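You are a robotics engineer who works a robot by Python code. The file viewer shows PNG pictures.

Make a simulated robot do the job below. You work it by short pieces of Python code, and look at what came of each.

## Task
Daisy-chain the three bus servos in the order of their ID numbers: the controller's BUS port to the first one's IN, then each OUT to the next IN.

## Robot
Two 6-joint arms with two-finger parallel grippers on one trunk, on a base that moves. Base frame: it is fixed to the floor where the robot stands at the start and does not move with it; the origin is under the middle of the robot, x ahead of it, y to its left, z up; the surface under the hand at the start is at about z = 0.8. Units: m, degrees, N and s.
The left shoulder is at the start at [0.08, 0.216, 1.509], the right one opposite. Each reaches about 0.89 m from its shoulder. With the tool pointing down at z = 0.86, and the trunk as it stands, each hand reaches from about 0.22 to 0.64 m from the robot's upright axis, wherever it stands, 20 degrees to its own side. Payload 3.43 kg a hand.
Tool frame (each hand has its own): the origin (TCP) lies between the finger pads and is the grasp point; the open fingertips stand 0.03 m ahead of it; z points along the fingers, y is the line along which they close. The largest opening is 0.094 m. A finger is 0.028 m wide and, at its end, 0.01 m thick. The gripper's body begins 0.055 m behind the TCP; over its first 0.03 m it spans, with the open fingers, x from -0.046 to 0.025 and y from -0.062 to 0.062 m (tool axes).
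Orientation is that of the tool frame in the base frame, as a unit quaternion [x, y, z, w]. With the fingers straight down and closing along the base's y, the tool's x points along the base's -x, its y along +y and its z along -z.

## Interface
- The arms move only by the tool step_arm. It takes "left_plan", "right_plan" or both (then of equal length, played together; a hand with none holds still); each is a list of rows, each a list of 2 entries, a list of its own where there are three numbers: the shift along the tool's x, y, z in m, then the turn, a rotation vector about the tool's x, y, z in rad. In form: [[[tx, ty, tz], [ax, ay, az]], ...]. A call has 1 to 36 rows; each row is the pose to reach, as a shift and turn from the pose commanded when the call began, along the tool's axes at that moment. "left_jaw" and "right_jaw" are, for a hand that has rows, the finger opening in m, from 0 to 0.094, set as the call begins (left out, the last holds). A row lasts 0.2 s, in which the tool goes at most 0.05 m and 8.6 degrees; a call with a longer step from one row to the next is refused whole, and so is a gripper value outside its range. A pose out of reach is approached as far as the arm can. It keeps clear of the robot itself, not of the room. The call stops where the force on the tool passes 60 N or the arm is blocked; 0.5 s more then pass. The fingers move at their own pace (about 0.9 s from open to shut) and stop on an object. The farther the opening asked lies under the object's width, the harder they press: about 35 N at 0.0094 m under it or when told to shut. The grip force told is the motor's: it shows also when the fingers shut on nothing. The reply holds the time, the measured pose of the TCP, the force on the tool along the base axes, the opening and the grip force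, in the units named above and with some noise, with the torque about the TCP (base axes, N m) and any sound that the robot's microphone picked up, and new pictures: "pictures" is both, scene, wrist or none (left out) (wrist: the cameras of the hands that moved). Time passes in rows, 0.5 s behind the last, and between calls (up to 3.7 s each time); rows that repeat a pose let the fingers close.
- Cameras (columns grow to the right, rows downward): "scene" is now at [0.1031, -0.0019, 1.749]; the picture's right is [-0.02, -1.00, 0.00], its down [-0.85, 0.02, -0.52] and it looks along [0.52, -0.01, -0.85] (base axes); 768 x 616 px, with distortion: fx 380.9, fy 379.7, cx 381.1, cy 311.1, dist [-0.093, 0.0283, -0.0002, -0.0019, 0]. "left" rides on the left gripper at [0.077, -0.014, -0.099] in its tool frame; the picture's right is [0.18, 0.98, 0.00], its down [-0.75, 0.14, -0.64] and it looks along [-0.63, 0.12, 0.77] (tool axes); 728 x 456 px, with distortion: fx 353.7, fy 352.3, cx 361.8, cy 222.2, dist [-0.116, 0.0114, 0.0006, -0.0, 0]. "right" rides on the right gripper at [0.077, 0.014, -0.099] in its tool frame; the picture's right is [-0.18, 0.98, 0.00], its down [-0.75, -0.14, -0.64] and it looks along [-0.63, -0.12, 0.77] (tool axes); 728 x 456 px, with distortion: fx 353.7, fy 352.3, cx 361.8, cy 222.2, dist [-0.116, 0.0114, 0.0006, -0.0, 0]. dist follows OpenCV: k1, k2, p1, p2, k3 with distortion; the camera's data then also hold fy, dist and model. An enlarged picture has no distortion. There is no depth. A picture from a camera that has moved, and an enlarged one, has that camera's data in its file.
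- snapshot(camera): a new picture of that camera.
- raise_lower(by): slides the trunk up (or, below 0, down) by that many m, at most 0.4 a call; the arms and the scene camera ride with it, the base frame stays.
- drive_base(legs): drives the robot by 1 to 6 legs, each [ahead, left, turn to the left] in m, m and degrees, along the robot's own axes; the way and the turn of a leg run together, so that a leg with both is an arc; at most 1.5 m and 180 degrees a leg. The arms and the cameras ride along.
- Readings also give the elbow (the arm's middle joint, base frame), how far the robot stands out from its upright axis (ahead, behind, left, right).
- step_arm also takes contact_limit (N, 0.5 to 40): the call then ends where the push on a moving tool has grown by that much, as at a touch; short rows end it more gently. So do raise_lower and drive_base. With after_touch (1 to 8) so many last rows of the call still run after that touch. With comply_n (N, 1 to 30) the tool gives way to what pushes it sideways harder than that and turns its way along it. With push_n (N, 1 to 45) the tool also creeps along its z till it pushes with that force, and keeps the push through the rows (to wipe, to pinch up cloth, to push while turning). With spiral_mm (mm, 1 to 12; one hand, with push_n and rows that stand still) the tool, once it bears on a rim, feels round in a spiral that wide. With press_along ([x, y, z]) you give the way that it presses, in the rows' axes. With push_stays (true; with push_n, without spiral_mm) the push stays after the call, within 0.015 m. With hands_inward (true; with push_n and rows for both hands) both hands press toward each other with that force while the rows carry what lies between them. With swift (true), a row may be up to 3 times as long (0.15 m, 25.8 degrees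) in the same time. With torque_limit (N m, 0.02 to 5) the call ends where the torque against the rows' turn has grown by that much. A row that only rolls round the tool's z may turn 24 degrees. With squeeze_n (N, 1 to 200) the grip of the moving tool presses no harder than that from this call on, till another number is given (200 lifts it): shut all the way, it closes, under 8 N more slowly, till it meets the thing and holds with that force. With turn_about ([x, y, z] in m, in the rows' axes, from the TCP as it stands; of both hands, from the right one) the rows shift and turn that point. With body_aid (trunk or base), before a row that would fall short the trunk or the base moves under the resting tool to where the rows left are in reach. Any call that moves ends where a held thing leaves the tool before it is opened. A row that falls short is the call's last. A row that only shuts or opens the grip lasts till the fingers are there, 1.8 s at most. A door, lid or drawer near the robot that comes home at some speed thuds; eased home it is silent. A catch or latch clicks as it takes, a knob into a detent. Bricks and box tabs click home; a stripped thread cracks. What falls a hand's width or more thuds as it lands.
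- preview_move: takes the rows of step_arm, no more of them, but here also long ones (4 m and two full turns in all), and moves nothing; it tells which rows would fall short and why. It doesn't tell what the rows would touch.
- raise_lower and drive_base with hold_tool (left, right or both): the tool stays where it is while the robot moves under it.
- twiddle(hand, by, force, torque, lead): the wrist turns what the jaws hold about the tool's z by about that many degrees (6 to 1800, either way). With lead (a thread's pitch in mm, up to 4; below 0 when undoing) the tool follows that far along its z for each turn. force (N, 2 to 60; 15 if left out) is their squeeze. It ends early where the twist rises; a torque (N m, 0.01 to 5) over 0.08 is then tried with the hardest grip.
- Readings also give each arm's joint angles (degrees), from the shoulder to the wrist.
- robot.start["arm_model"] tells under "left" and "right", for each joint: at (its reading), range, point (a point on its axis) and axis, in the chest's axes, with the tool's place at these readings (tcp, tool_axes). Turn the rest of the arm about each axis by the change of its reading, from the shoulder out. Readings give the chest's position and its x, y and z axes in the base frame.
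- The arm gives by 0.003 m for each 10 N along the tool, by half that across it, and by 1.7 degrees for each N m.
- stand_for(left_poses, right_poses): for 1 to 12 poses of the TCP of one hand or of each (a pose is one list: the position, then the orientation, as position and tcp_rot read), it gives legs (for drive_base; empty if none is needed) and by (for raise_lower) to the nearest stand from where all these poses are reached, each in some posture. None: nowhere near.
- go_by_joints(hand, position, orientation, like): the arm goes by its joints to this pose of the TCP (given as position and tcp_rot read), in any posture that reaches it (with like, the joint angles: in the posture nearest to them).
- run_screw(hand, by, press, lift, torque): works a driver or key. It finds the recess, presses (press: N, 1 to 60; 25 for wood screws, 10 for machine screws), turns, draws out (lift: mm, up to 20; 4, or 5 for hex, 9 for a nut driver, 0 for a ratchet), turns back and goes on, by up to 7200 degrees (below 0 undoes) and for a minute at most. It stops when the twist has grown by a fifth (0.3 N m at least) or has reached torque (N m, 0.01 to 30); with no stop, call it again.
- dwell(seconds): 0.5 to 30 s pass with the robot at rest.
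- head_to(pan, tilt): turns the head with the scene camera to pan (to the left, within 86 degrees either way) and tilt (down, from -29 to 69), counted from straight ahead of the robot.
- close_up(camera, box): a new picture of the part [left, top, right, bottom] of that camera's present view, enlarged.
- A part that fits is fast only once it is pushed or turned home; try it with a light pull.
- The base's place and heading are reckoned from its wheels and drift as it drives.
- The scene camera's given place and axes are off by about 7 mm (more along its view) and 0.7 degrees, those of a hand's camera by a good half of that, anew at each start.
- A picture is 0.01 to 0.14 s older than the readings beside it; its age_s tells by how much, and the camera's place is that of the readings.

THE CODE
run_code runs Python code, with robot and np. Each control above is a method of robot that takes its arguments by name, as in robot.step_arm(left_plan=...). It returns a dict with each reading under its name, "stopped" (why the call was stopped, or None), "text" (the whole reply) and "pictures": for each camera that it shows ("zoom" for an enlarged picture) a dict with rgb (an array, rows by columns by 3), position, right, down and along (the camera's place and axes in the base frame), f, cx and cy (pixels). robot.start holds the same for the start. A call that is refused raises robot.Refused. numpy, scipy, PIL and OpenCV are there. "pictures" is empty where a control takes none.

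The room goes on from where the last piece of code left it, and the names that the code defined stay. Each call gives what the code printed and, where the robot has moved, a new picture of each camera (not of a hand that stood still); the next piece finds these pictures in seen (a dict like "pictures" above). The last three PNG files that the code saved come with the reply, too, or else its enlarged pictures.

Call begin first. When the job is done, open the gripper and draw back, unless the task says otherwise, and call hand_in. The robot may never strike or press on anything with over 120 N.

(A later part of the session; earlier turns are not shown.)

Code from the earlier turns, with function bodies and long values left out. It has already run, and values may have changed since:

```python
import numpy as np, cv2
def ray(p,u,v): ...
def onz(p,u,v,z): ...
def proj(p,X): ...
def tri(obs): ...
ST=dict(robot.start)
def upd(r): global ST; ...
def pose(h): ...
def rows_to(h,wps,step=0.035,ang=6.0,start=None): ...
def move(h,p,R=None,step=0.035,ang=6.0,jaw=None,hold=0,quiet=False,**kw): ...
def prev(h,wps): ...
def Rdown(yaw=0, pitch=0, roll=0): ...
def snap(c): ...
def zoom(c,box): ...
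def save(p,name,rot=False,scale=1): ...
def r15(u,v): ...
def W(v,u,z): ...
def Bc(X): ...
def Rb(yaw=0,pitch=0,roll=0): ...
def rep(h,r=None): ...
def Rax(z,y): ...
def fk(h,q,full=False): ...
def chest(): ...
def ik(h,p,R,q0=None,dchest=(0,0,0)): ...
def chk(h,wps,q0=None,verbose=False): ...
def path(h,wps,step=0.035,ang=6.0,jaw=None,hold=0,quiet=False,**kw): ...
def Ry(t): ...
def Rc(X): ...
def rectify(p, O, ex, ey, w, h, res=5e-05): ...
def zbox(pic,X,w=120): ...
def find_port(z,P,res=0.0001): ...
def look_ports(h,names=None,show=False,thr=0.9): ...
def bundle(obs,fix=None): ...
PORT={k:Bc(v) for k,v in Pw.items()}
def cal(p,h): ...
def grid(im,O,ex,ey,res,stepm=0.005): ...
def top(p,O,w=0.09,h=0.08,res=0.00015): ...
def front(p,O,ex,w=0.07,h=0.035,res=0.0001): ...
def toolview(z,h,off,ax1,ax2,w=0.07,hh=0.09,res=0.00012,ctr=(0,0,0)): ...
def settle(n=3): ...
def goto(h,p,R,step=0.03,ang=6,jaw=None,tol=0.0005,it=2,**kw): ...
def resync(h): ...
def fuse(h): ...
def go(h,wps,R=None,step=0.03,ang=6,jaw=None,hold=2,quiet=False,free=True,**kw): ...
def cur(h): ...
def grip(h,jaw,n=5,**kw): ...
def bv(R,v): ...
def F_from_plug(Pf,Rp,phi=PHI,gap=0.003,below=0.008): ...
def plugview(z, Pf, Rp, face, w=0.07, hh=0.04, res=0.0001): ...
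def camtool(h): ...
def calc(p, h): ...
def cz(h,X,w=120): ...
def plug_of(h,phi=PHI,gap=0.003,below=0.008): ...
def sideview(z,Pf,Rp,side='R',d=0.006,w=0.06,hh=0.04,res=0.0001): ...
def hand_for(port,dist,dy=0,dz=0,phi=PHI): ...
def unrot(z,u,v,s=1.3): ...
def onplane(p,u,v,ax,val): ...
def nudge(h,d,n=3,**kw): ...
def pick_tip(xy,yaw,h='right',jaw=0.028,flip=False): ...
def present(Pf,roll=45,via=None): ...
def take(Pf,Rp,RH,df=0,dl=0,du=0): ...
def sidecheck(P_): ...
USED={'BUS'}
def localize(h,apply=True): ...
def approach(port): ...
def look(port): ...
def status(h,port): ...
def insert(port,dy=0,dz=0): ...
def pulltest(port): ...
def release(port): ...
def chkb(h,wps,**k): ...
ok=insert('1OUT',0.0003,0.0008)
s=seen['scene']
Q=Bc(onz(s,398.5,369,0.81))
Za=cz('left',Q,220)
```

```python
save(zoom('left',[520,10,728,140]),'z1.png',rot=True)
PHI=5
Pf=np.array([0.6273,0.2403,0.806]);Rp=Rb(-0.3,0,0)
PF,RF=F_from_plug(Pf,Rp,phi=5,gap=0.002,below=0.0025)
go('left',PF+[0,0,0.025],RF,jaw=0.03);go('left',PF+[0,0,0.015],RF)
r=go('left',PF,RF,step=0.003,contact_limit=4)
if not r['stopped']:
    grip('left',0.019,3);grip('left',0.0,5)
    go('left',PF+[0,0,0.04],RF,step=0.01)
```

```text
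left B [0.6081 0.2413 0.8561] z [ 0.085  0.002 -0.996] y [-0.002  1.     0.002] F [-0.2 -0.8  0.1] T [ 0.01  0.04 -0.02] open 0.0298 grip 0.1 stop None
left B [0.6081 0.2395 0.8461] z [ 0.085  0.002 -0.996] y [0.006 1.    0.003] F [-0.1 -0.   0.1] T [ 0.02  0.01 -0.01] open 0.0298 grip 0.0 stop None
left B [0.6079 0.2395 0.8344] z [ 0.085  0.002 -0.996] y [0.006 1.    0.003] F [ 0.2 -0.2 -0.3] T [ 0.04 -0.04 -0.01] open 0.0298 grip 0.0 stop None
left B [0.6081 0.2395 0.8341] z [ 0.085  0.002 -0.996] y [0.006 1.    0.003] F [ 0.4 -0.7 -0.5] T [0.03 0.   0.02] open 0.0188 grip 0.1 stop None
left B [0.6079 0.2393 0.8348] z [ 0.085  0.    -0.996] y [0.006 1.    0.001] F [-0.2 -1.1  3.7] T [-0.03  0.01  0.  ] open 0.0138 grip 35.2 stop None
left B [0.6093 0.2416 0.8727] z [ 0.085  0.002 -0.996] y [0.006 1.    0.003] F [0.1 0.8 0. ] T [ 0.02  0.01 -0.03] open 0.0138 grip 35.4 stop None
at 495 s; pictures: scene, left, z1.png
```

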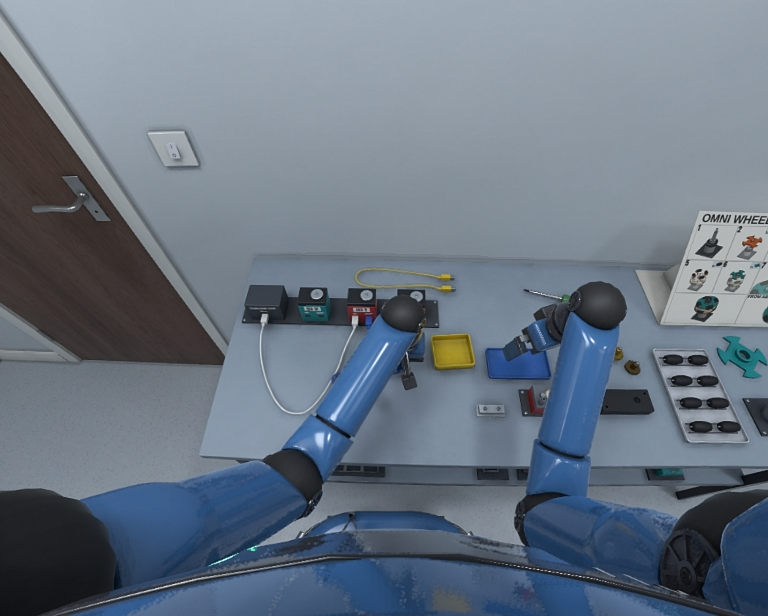

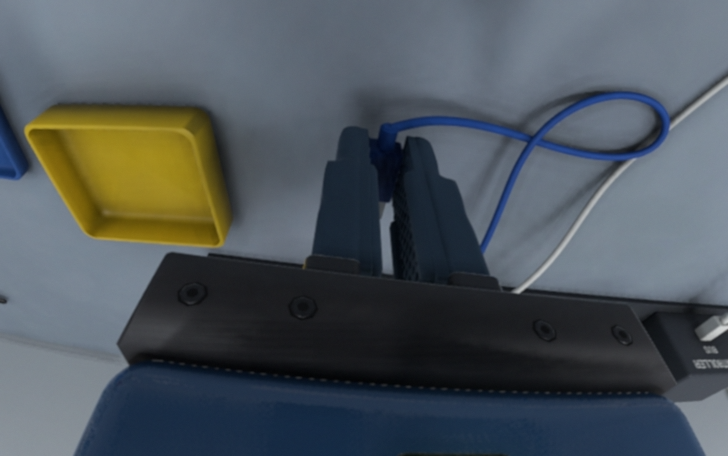

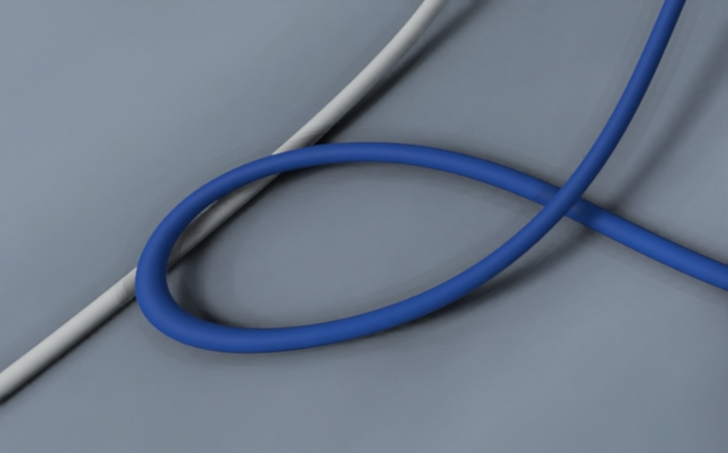

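```python
go('left',[(np.array([0.56,0.27,0.95]),Rb(0,5)),(np.array([0.56,0.38,0.96]),Rb(0,5)),(np.array([0.63,0.44,0.92]),Rb(0,5))],step=0.015)
Pf,Rp=plug_of('left',phi=5,gap=0.002,below=0.0025)
Rv=Rb(85,50);Pv=Pf+np.array([-0.015,-0.085,0.045])
go('right',[(Pv+[0.01,-0.1,0.03],Rb(50,30,10)),(Pv,Rv)],jaw=0.094,quiet=True)
Z2=cz('right',Pf,120);save(sideview(Z2,Pf,Rp),'a.png',scale=1.5)
```

```text
!! off track left [-0.0692 -0.1005  0.0335] 0.5624928482091909
t: 498.3
left_position: [0.6419, 0.133, 0.9535]
left_tcp_rot: [0.17, 0.984, -0.01, 0.047]
left_ft_force: [-0.1, -0.4, -0.5]
left_ft_torque: [0.05, 0.02, 0.0]
left_opening: 0.0138
left_gripper_force: 3
left B [0.5608 0.3395 0.9535] z [ 0.096 -0.004 -0.995] y [ 0.002  1.    -0.004] F [ 0.  -0.4 -0.5] T [0.04 0.04 0.  ] open 0.0138 grip 35.1 stop None
at 502 s; pictures: scene, right, left, a.png
```

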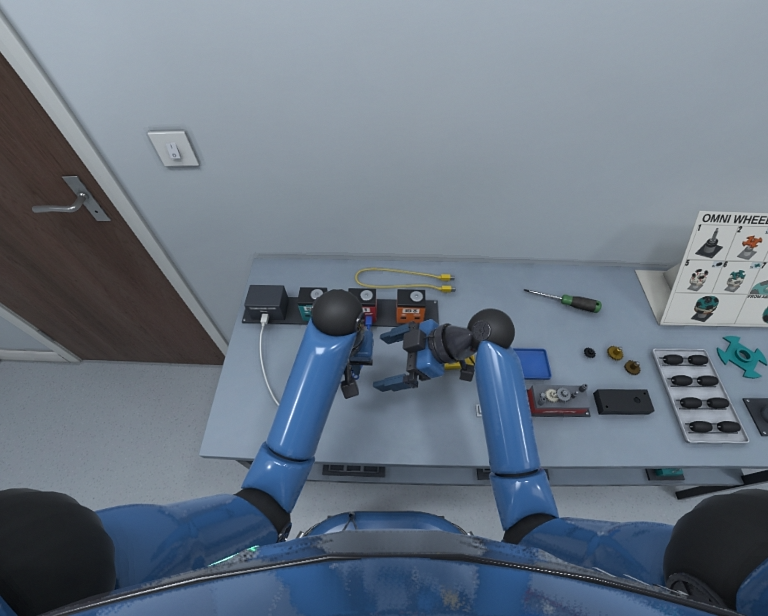

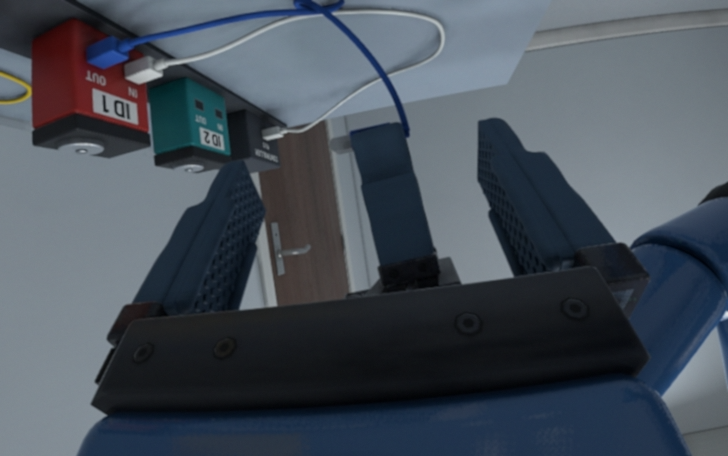

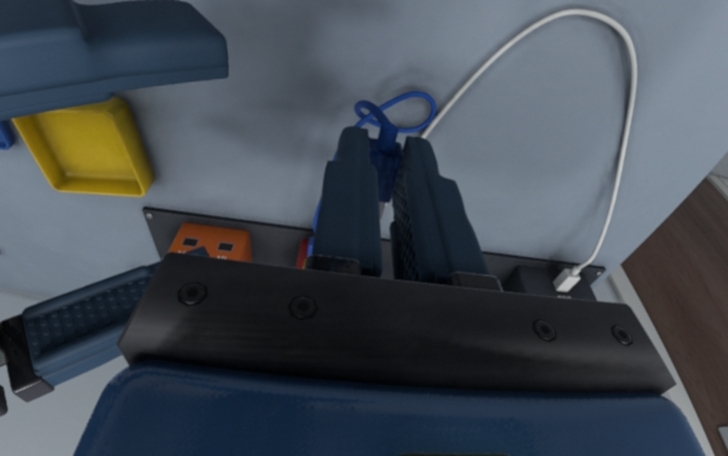

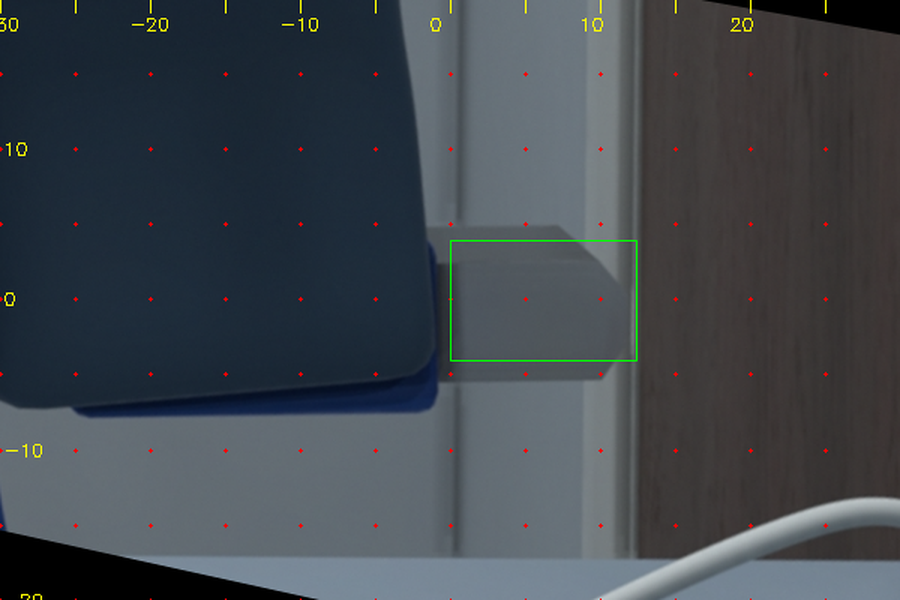

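```python
OFF={'gap':0.0015,'below':0.0015}
def hand_for(port,dist,dy=0,dz=0):
    return F_from_plug(PORT[port]+np.array([-dist,dy,dz]),Rb(0,0,0),PHI,**OFF)
_plug_of=plug_of
def plug_of(h,phi=None,gap=0.003,below=0.008): return _plug_of(h,PHI if phi is None else phi,gap,below)
chkb('left',[(np.array([0.60,0.38,0.92]),Rb(0,5)),(np.array([0.66,0.46,0.90]),Rb(0,5))])
go('left',[(np.array([0.60,0.38,0.92]),Rb(0,5)),(np.array([0.66,0.46,0.90]),Rb(0,5))],step=0.015)
Z2=approach('2IN')
```

```text
worst 0.0 at 0 of 7 end [  -3.   15.    0.   92.   -0. -102.    2.]
left B [0.6592 0.4606 0.8995] z [ 0.089  0.003 -0.996] y [-0.006  1.     0.003] F [0.3 0.5 0. ] T [ 0.01 -0.02 -0.03] open 0.0138 grip 35.5 stop None
left B [0.7094 0.4689 0.8582] z [ 0.087  0.001 -0.996] y [0.004 1.    0.001] F [-0.1 -0.   0.1] T [-0.01  0.01 -0.03] open 0.0138 grip 35.3 stop None
right B [0.6852 0.3452 0.8996] z [ 0.196  0.537 -0.82 ] y [-0.939  0.344  0.001] F [ 0.2  0.6 -0.1] T [-0.01 -0.   -0.02] open 0.0936 grip 0.1 stop None
left  2IN:0.31[  0.  -11.    9.7] 2OUT:0.95[0.  0.2 0.8] -> true minus cmd [-0.4  -0.2  -0.38] 1
right  2IN:0.95[ 0.  -0.5 -0.4] 2OUT:0.97[ 0.  -0.4 -0.2] -> true minus cmd [-0.24 -0.    0.51] 2
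left B [0.7099 0.4716 0.8598] z [ 0.087  0.001 -0.996] y [0.004 1.    0.001] F [0.7 1.  0. ] T [ 0.01  0.03 -0.02] open 0.0138 grip 35.4 stop None
port seen at [ 0.   0.4 -0.4] 0.9350550770759583
at 510 s; pictures: scene, right, left, z2.png, a.png
```

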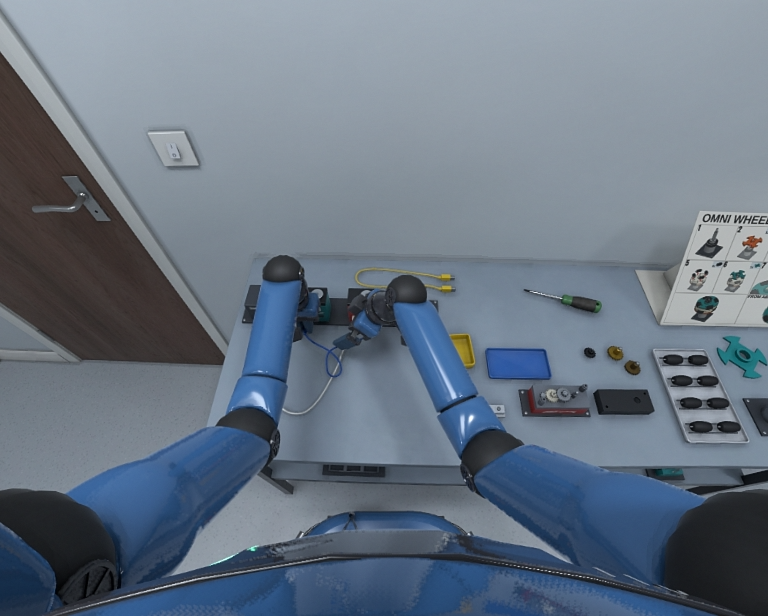

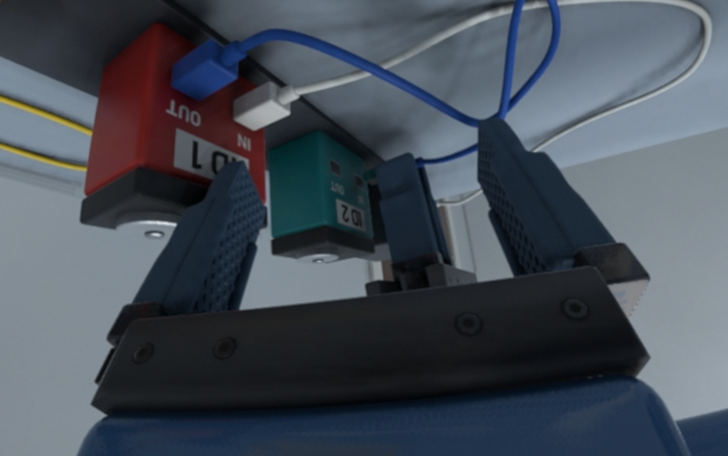

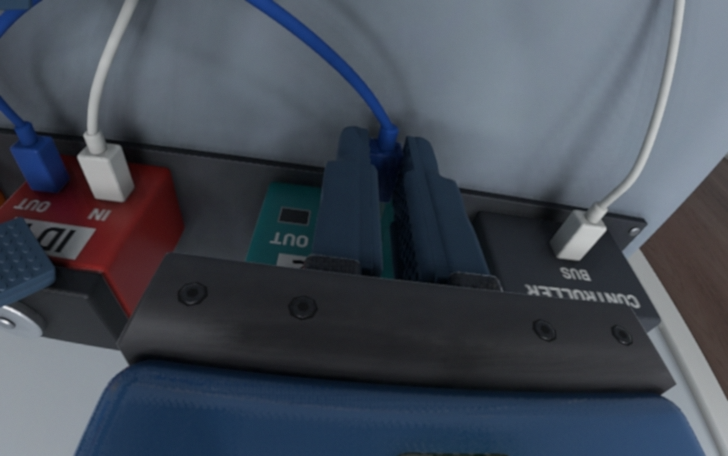

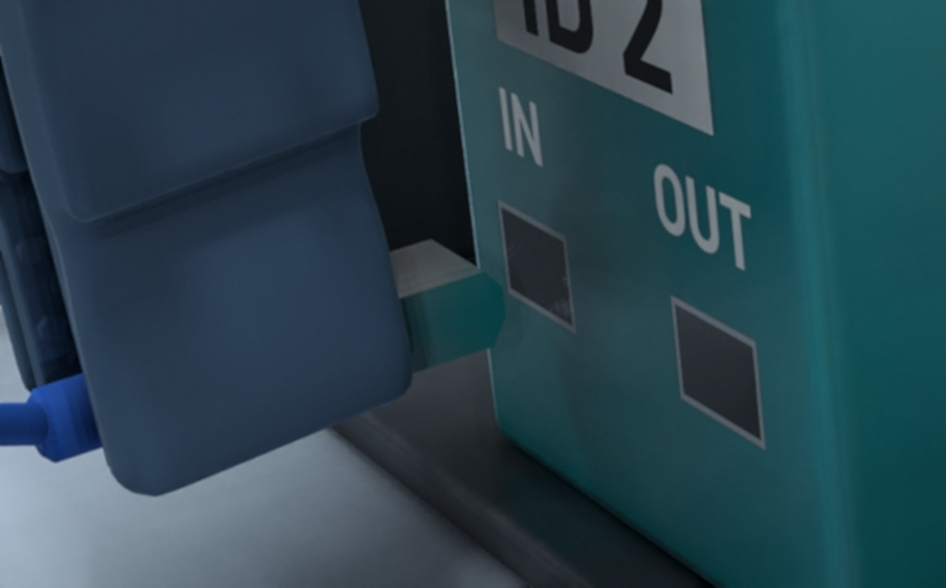

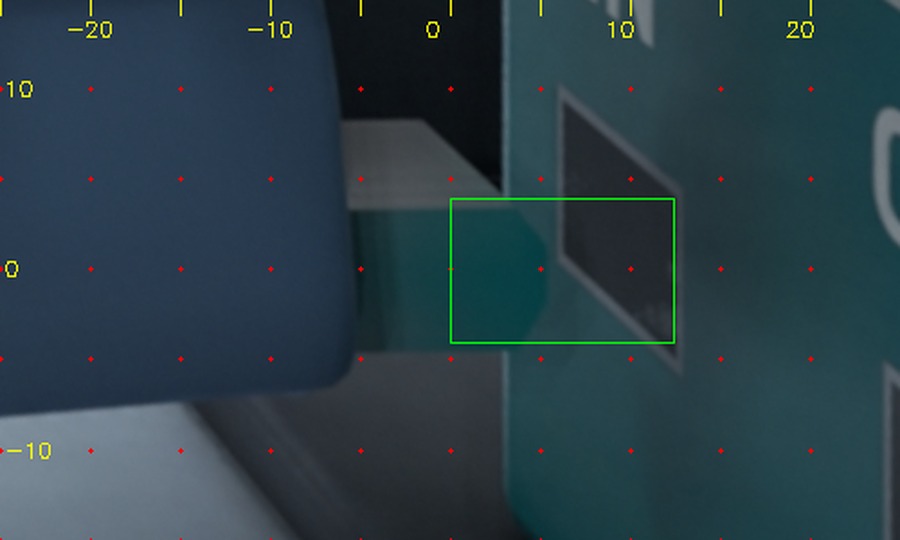

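```python
ok=insert('2IN',0.0003,0.0005)
if ok: pulltest('2IN');release('2IN')
else: look('2IN')
```

```text
cmd [-13.    0.3   0.5] meas [-13.1  -0.4   1.1] F [ 0.4 -0.5 -0.4] T [-0.03 -0.01 -0.04] []
cmd [-11.5   0.3   0.5] meas [-12.8   0.7  -0.3] F [-1.1 -0.1 -0.4] T [ 0.01 -0.03  0.03] []
cmd [-10.    0.3   0.5] meas [-10.2   0.8   0.2] F [-0.8 -0.2 -0.5] T [-0.01  0.04  0.01] []
cmd [-8.5  0.3  0.5] meas [-8.3  0.8 -0.4] F [-4.4 -0.3  0.4] T [-0.01  0.09 -0.02] []
cmd [-7.   0.3  0.5] meas [-8.4  1.4  0.3] F [-2.1 -1.2 -2.3] T [-0.01  0.1  -0.01] []
cmd [-5.5  0.3  0.5] meas [-6.4  0.4 -0.7] F [-3.7  0.3 -0.9] T [-0.    0.09 -0.02] []
cmd [-4.   0.3  0.5] meas [-6.2  0.1 -0.7] F [-5.5 -0.4  0.8] T [-0.02  0.13 -0.03] []
cmd [-2.5  0.3  0.5] meas [-5.2 -1.1  0.5] F [-7.1  0.  -0.8] T [-0.02  0.16 -0.03] []
cmd [-1.   0.3  0.5] meas [-4.6 -1.   0.5] F [-7.9 -0.5 -0.9] T [-0.02  0.21  0.  ] []
cmd [0.5 0.3 0.5] meas [-4.5  0.4 -0.2] F [-9.5 -1.3  0.8] T [-0.05  0.25 -0.02] []
cmd [2.  0.3 0.5] meas [-0.9  0.6 -0.2] F [-7.3  0.1  0.4] T [-0.03  0.18 -0.02] ['heard: snap']
cmd [3.5 0.3 0.5] meas [ 1.1 -0.6  0.6] F [-8.1 -0.5  0.6] T [ 0.03  0.16 -0.03] []
cmd [5.  0.3 0.5] meas [ 1.3 -0.5  0.6] F [-12.7  -0.1   1.8] T [-0.    0.31  0.01] []
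cmd [6.5 0.3 0.5] meas [ 1.3 -0.5  0.5] F [-13.9   0.1   2.8] T [0.   0.35 0.  ] []
cmd [8.  0.3 0.5] meas [ 1.3 -0.5  0.5] F [-16.2  -1.    0.7] T [-0.04  0.37  0.02] []
snapped True
cmd [2.  0.3 0.5] meas [ 1.3 -0.5  0.5] F [-5.2 -0.2  1.3] T [-0.03  0.18  0.01] []
cmd [1.  0.3 0.5] meas [ 1.3 -0.6  0.5] F [-0.8 -0.7  0.1] T [-0.01  0.1   0.01] []
cmd [0.  0.3 0.5] meas [ 1.2 -0.5  0.5] F [-0.3  0.1  0.8] T [0.01 0.01 0.03] []
cmd [-1.   0.3  0.5] meas [ 1.3 -0.6  0.5] F [2.1 1.1 0.2] T [-0.04 -0.04  0.04] []
cmd [1.  0.3 0.5] meas [ 1.2 -0.5  0.5] F [-2.8  0.1  1.3] T [-0.02 -0.01  0.04] []
cmd [3.  0.3 0.5] meas [ 1.3 -0.6  0.5] F [-5.8 -0.7  0.8] T [-0.01  0.06  0.  ] []
cmd [5.  0.3 0.5] meas [ 1.2 -0.5  0.5] F [-7.9 -2.5  2.8] T [-0.04  0.17 -0.06] []
cmd [7.  0.3 0.5] meas [ 1.3 -0.4  0.6] F [-12.3  -0.3   2.4] T [-0.03  0.29  0.04] []
cmd [4.  0.3 0.5] meas [ 1.4 -0.4  0.6] F [-8.9 -0.5 -0.7] T [0.01 0.23 0.06] []
left B [0.7312 0.4701 0.8597] z [ 0.073  0.    -0.997] y [0.002 1.    0.   ] F [-0.4  0.4 -0.2] T [0. 0. 0.] open 0.0217 grip 0.1 stop None
left B [0.703  0.4712 0.9504] z [ 0.083  0.    -0.997] y [0.002 1.    0.   ] F [-0.2  0.3  0. ] T [-0.02 -0.01 -0.02] open 0.0217 grip 0.0 stop None
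at 538 s; pictures: scene, left, z2.png
```

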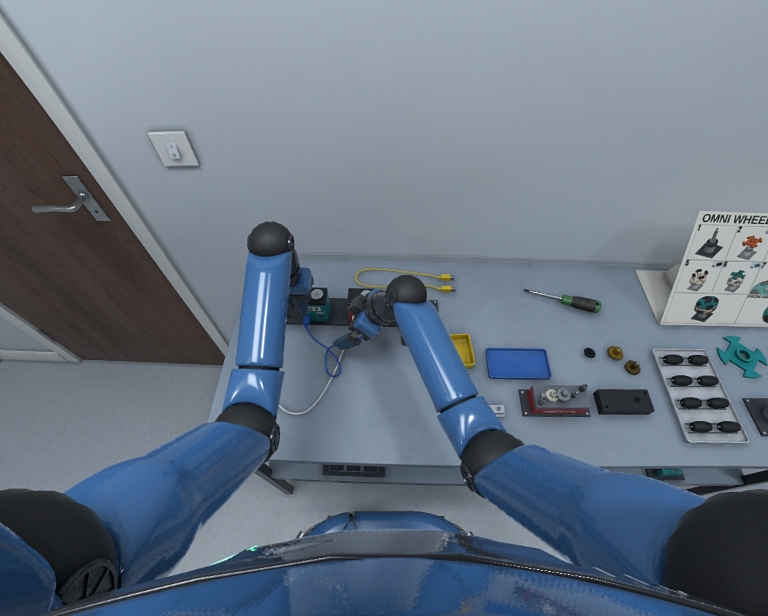

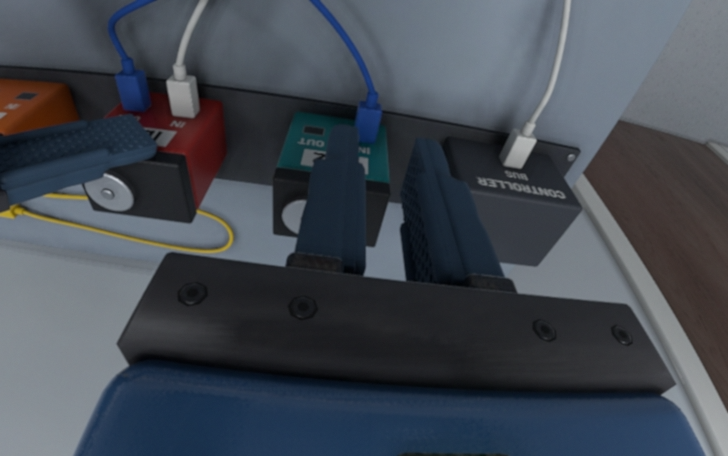

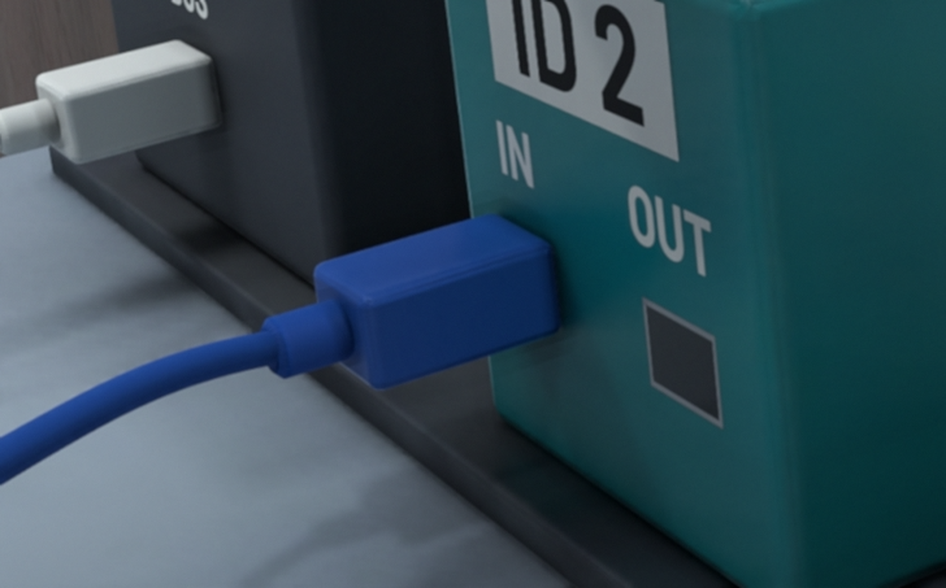

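```python
USED.add('2IN');PHI=15
go('left',[(np.array([0.70,0.52,1.0]),Rb(0,20)),(np.array([0.66,0.60,1.12]),Rb(0,45))])
go('right',[(np.array([0.68,0.30,0.97]),Rb(60,30)),(np.array([0.72,0.08,1.08]),Rb(0,30))])
for dz in(-0.08,-0.1,-0.12,-0.14,-0.16):
    print(dz,ik('right',W(0.861,0.078,0.8315),Rb(-90,0),dchest=(0,0,dz)),ik('right',W(0.861,0.065,0.885),Rb(-90,0),dchest=(0,0,dz)))
```

```text
left B [0.6595 0.6013 1.1188] z [ 0.709 -0.003 -0.706] y [ 0.002  1.    -0.001] F [-0.9  0.5  0.3] T [-0.01 -0.    0.03] open 0.0217 grip 0.1 stop None
right B [0.7185 0.0812 1.0807] z [ 0.506 -0.002 -0.863] y [ 0.002  1.    -0.001] F [-0.5  0.7  1.3] T [ 0.    0.02 -0.02] open 0.0936 grip 0.1 stop None
-0.08 (array([ -1.,  61.,   0.,  12.,   0., -71.,  93.]), 0.077) (array([ -0.,  66.,   0.,  12.,   0., -78.,  92.]), 0.007)
-0.1 (array([ -1.,  63.,   0.,  12.,   0., -74.,  93.]), 0.049) (array([ -0.,  61.,   0.,  25.,   0., -87.,  92.]), 0.0)
-0.12 (array([ -1.,  65.,   0.,  12.,   0., -76.,  93.]), 0.024) (array([ -0.,  60.,   0.,  32.,   0., -92.,  92.]), 0.0)
-0.14 (array([ -1.,  66.,   0.,  12.,   0., -79.,  93.]), 0.001) (array([ -0.,  60.,   0.,  36.,   0., -96.,  92.]), 0.0)
-0.16 (array([ -1.,  61.,   0.,  27.,   0., -88.,  93.]), 0.0) (array([ -0.,  60.,   0.,  40.,   0., -99.,  92.]), 0.0)
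at 544 s; pictures: scene, right, left
```

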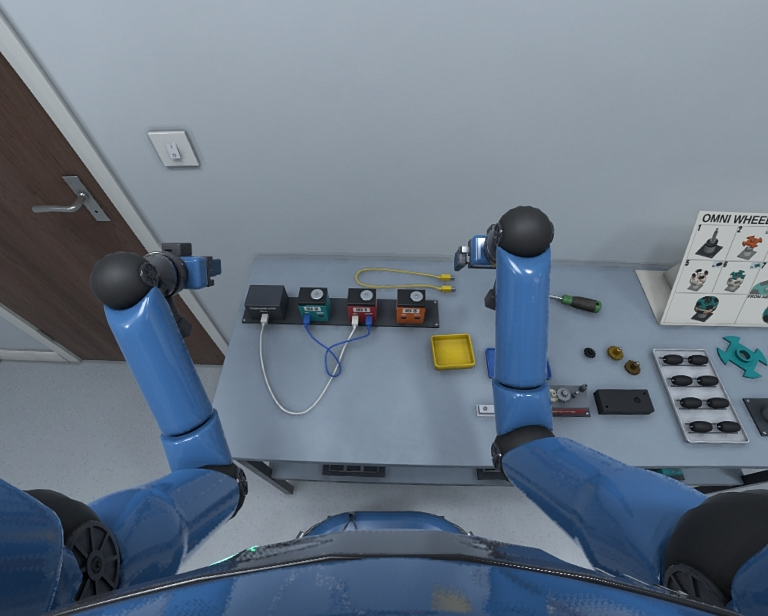

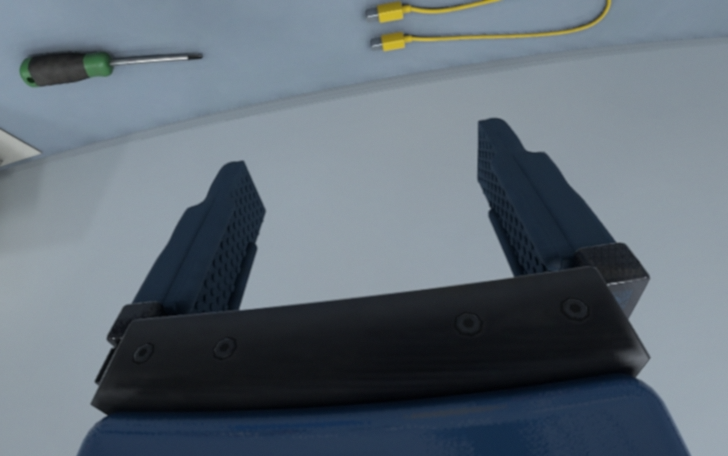

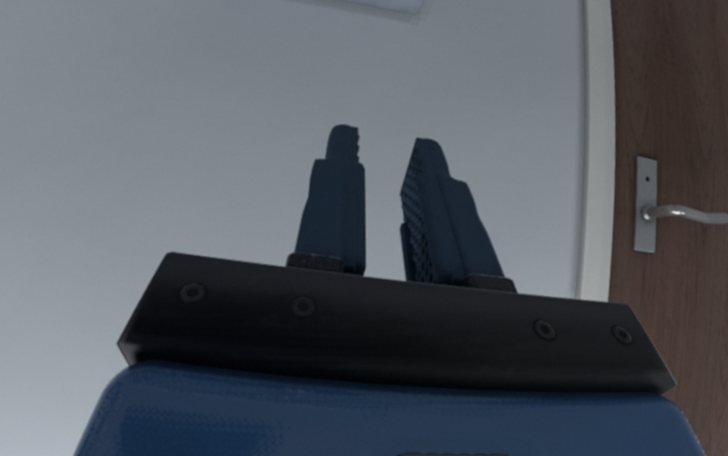

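```python
def elbow(h,p,R,dz):
    q,e=ik(h,W(*p),R,dchest=(0,0,dz));c,A=chest();pts=fk(h,q,True)[2]
    return q,e,Bc(c+[0,0,dz]+A@pts[2]).round(3)
print(Bc(ST['left_elbow']),Bc(ST['right_elbow']))
print(elbow('left',(0.75,0.68,1.03),Rb(0,35),-0.17));print(elbow('left',(0.75,0.68,1.20),Rb(0,35),0))
print(elbow('right',(0.80,0.05,0.95),Rb(0,20),-0.17));print(elbow('right',(0.80,0.05,1.12),Rb(0,20),0))
print(elbow('right',(0.861,0.078,0.8315),Rb(-90,0),-0.17))
```

```text
[0.3046 0.5162 1.0387] [0.3663 0.0578 1.0558]
(array([  24.,   40.,    0.,  103.,   15., -111.,  -16.]), 0.0, array([0.433, 0.587, 0.962]))
(array([  24.,   40.,    0.,  103.,   15., -111.,  -16.]), 0.0, array([0.433, 0.587, 1.132]))
(array([   1.,   39.,    0.,   93.,   -0., -112.,    1.]), 0.0, array([0.467, 0.046, 0.957]))
(array([   1.,   39.,    0.,   93.,   -0., -112.,    1.]), 0.0, array([0.467, 0.046, 1.127]))
(array([ -1.,  60.,   0.,  30.,   0., -91.,  93.]), 0.0, array([0.542, 0.058, 1.067]))
at 544 s; pictures: none, as the robot has not moved
```

```python
go('left',np.array([0.75,0.68,1.19]),Rb(0,38))
go('right',np.array([0.80,0.05,1.11]),Rb(0,22),jaw=0.026)
r=upd(robot.raise_lower(by=-0.17));upd(robot.dwell(seconds=0.5));resync('right');resync('left');print(r['stopped'],ST['chest position'])
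wp=[(np.array([0.84,0.06,0.92]),Rb(-45,5)),(np.array([0.861,0.065,0.885]),Rb(-90,0))]
chkb('right',wp);go('right',wp)
Q=np.array([0.878,0.10,0.81]);Za=cz('right',Q,260)
save(top(Za,[Q[0],Q[1],0.814],0.09,0.08,0.0001),'a.png')
```

```text
left B [0.7514 0.6795 1.1899] z [ 0.617 -0.003 -0.787] y [-0.004  1.    -0.007] F [ 0.9 -0.6 -0.2] T [-0.02 -0.02  0.04] open 0.0217 grip 0.1 stop None
right B [0.8011 0.0503 1.1108] z [ 0.374  0.002 -0.927] y [0.003 1.    0.003] F [-0.5  0.   0.7] T [ 0.01 -0.02  0.  ] open 0.0265 grip 0.0 stop None
None [0.2022, 0.1999, 1.2153]
worst 0.0 at 0 of 12 end [  -0.   60.    0.   41.   -0. -101.   92.]
right B [0.8592 0.0636 0.8855] z [-0.001 -0.004 -1.   ] y [ 1.     0.004 -0.001] F [-0.3 -0.1  0.4] T [-0.01 -0.    0.  ] open 0.0265 grip 0.0 stop None
at 554 s; pictures: scene, right, left, a.png
```

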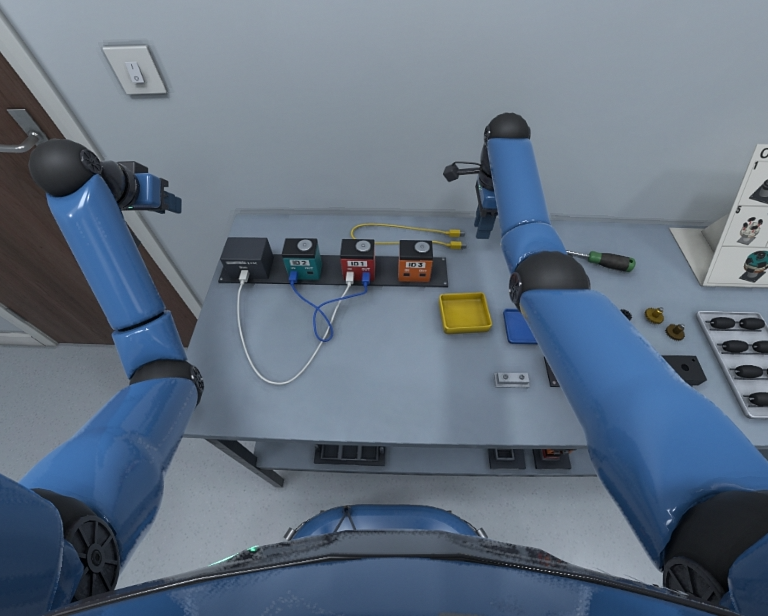

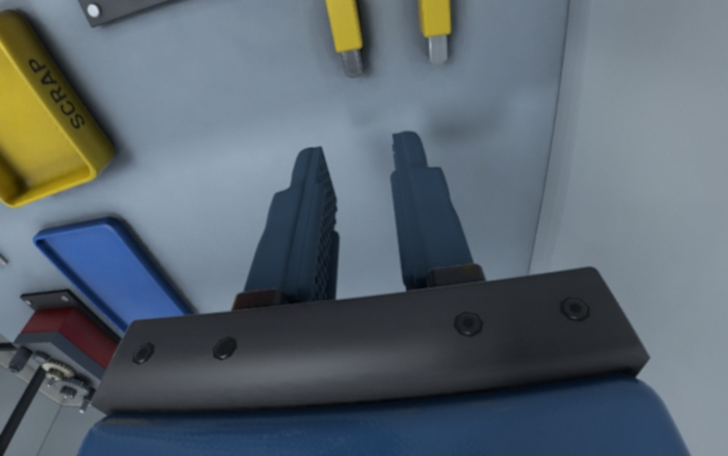

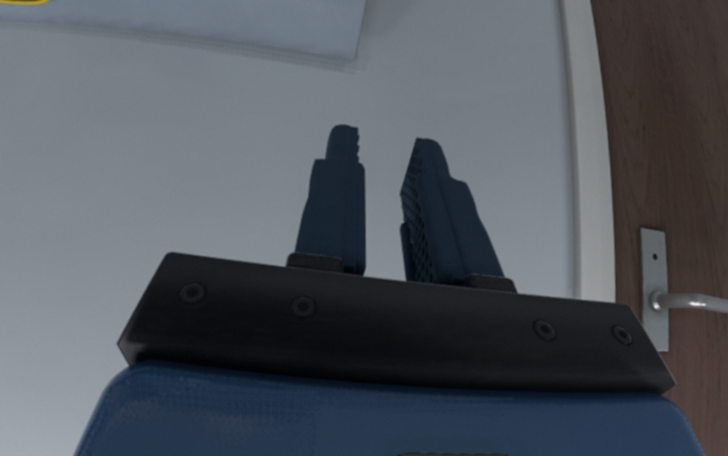

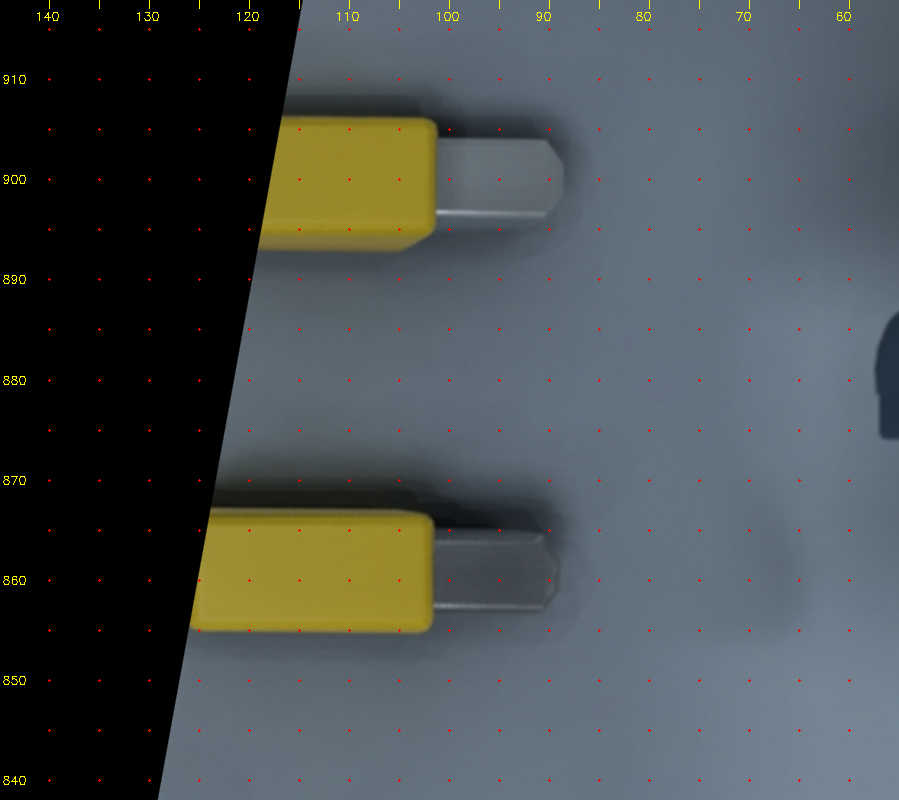

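```python
ok=pick_tip((0.8607,0.1015),-90.3,jaw=0.026)
if ok and 0.005<ST['right_opening']<0.009:
    r=upd(robot.raise_lower(by=0.28));upd(robot.dwell(seconds=0.5));resync('right');resync('left');print(r['stopped'],ST['chest position']);rep('right')
    LIFT=[(np.array([0.865,0.10,1.22]),Rb(-45,20)),(np.array([0.875,0.11,1.32]),Rb(0,50)),(np.array([0.88,0.11,1.48]),Rb(0,78))]
    chkb('right',LIFT+[(np.array([0.78,0.08,1.48]),Rb(0,80)),(np.array([0.68,0.15,1.47]),Rb(10,85)),(np.array([0.66,0.235,1.45]),Rb(20,85))])
```

```text
right B [0.861  0.0856 0.831 ] z [-0.     0.003 -1.   ] y [ 1.    -0.005 -0.   ] F [-0.1 -0.  -0.4] T [ 0.01  0.01 -0.03] open 0.0265 grip 0.2 stop None
right B [0.8613 0.086  0.8306] z [-0.002 -0.003 -1.   ] y [ 1.    -0.005 -0.002] F [0.2 0.4 0.2] T [ 0.03 -0.04  0.01] open 0.0117 grip 0.0 stop None
right B [0.8608 0.086  0.8305] z [-0.002 -0.003 -1.   ] y [ 1.    -0.005 -0.002] F [-0.2 -0.3 -0.3] T [-0.02 -0.03 -0.04] open 0.0067 grip 34.9 stop None
right B [0.8602 0.0869 0.859 ] z [-0.002 -0.003 -1.   ] y [ 1.    -0.005 -0.002] F [ 0.  -0.7 -1.3] T [-0.01  0.02 -0.04] open 0.0067 grip 35.1 stop None
None [0.2019, 0.1993, 1.4922]
right B [0.8593 0.0874 1.1387] z [-0.002 -0.003 -1.   ] y [ 1.    -0.005 -0.002] F [-0.4  0.5 -0.3] T [ 0.01 -0.02 -0.01] open 0.0067 grip 34.6 stop None
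worst 0.0 at 0 of 32 end [-24.  22.   0. 143.  -6. -80.   1.]
at 566 s; pictures: scene, right, left
```

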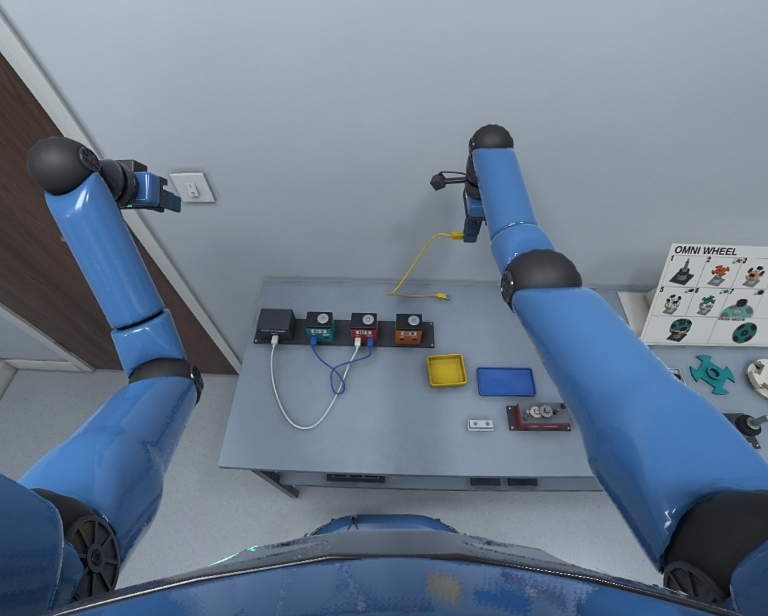

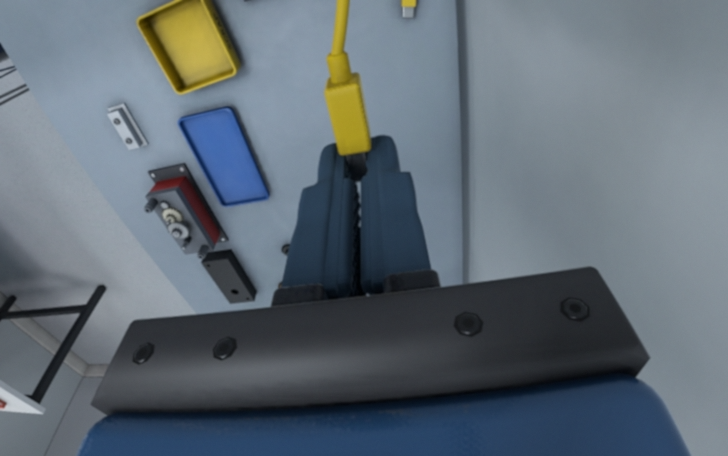

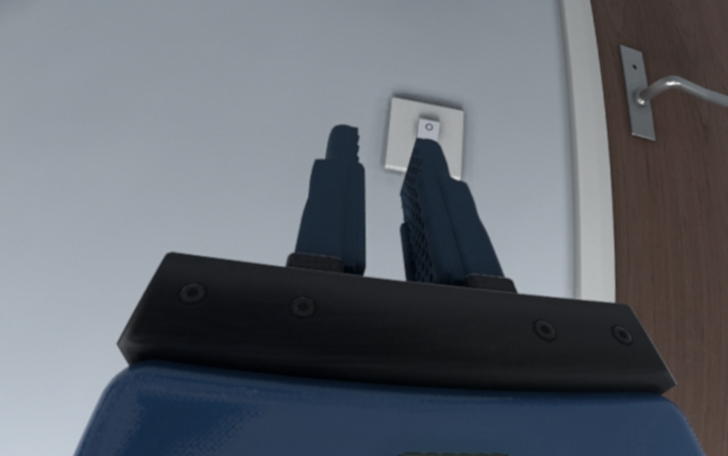

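```python
go('right',LIFT[:2],step=0.02)
go('right',LIFT[2:],step=0.012)
upd(robot.dwell(seconds=3))
save(zoom('scene',[340,200,560,380]),'z1.png')
sA=snap('scene');print(cur('right')[0])
```

```text
right B [0.876  0.1084 1.3197] z [ 0.769  0.004 -0.639] y [-0.002  1.     0.003] F [-0.4 -0.6 -0.6] T [-0.01  0.01 -0.02] open 0.0067 grip 35.5 stop None
right B [0.881  0.1105 1.4809] z [ 0.977  0.005 -0.213] y [-0.004  1.     0.002] F [-0.5  0.2  0.2] T [-0.03 -0.02 -0.01] open 0.0067 grip 35.3 stop None
[0.8807 0.1104 1.4806]
at 576 s; pictures: scene, right, z1.png
```

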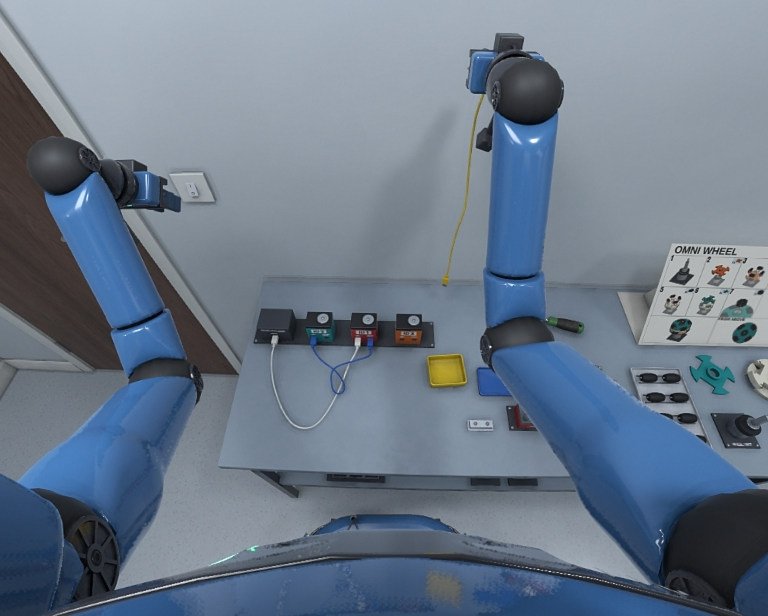

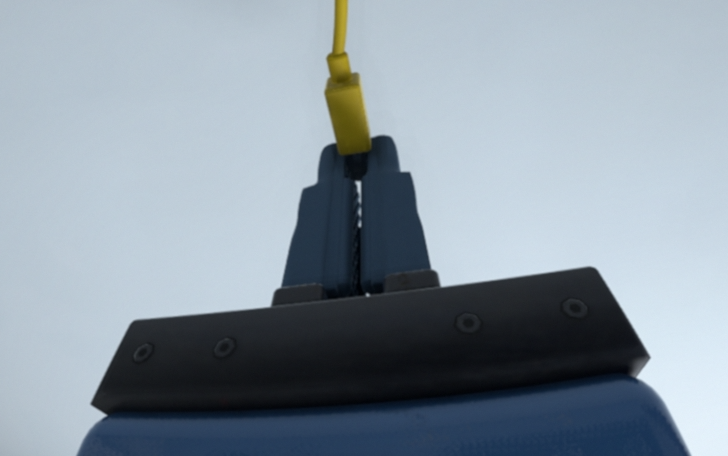

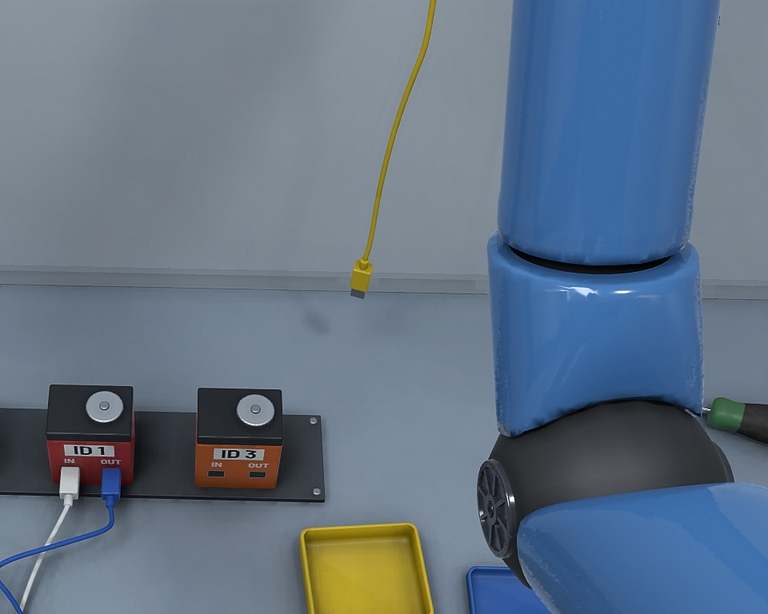

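```python
tipz=onplane(sA,444.3,286.5,0,0.892);print(tipz)
go('right',[(np.array([0.78,0.08,1.48]),Rb(0,80)),(np.array([0.68,0.15,1.47]),Rb(5,85)),(np.array([0.65,0.235,1.45]),Rb(10,85))],step=0.015)
upd(robot.dwell(seconds=3))
r=upd(robot.raise_lower(by=-0.04));upd(robot.dwell(seconds=1));resync('right');rep('right')
save(zoom('scene',[260,220,560,460]),'z1.png')
```

```text
[0.892  0.1011 0.8889]
right B [0.6481 0.2357 1.4515] z [ 0.981  0.171 -0.09 ] y [-0.172  0.985 -0.005] F [ 0.8  0.3 -0.1] T [-0.01  0.02 -0.03] open 0.0067 grip 35.0 stop None
right B [0.6482 0.2342 1.4108] z [ 0.981  0.17  -0.09 ] y [-0.171  0.985 -0.006] F [0.5 0.6 0.6] T [-0.01 -0.   -0.04] open 0.0067 grip 35.0 stop None
at 588 s; pictures: scene, right, left, z1.png
```

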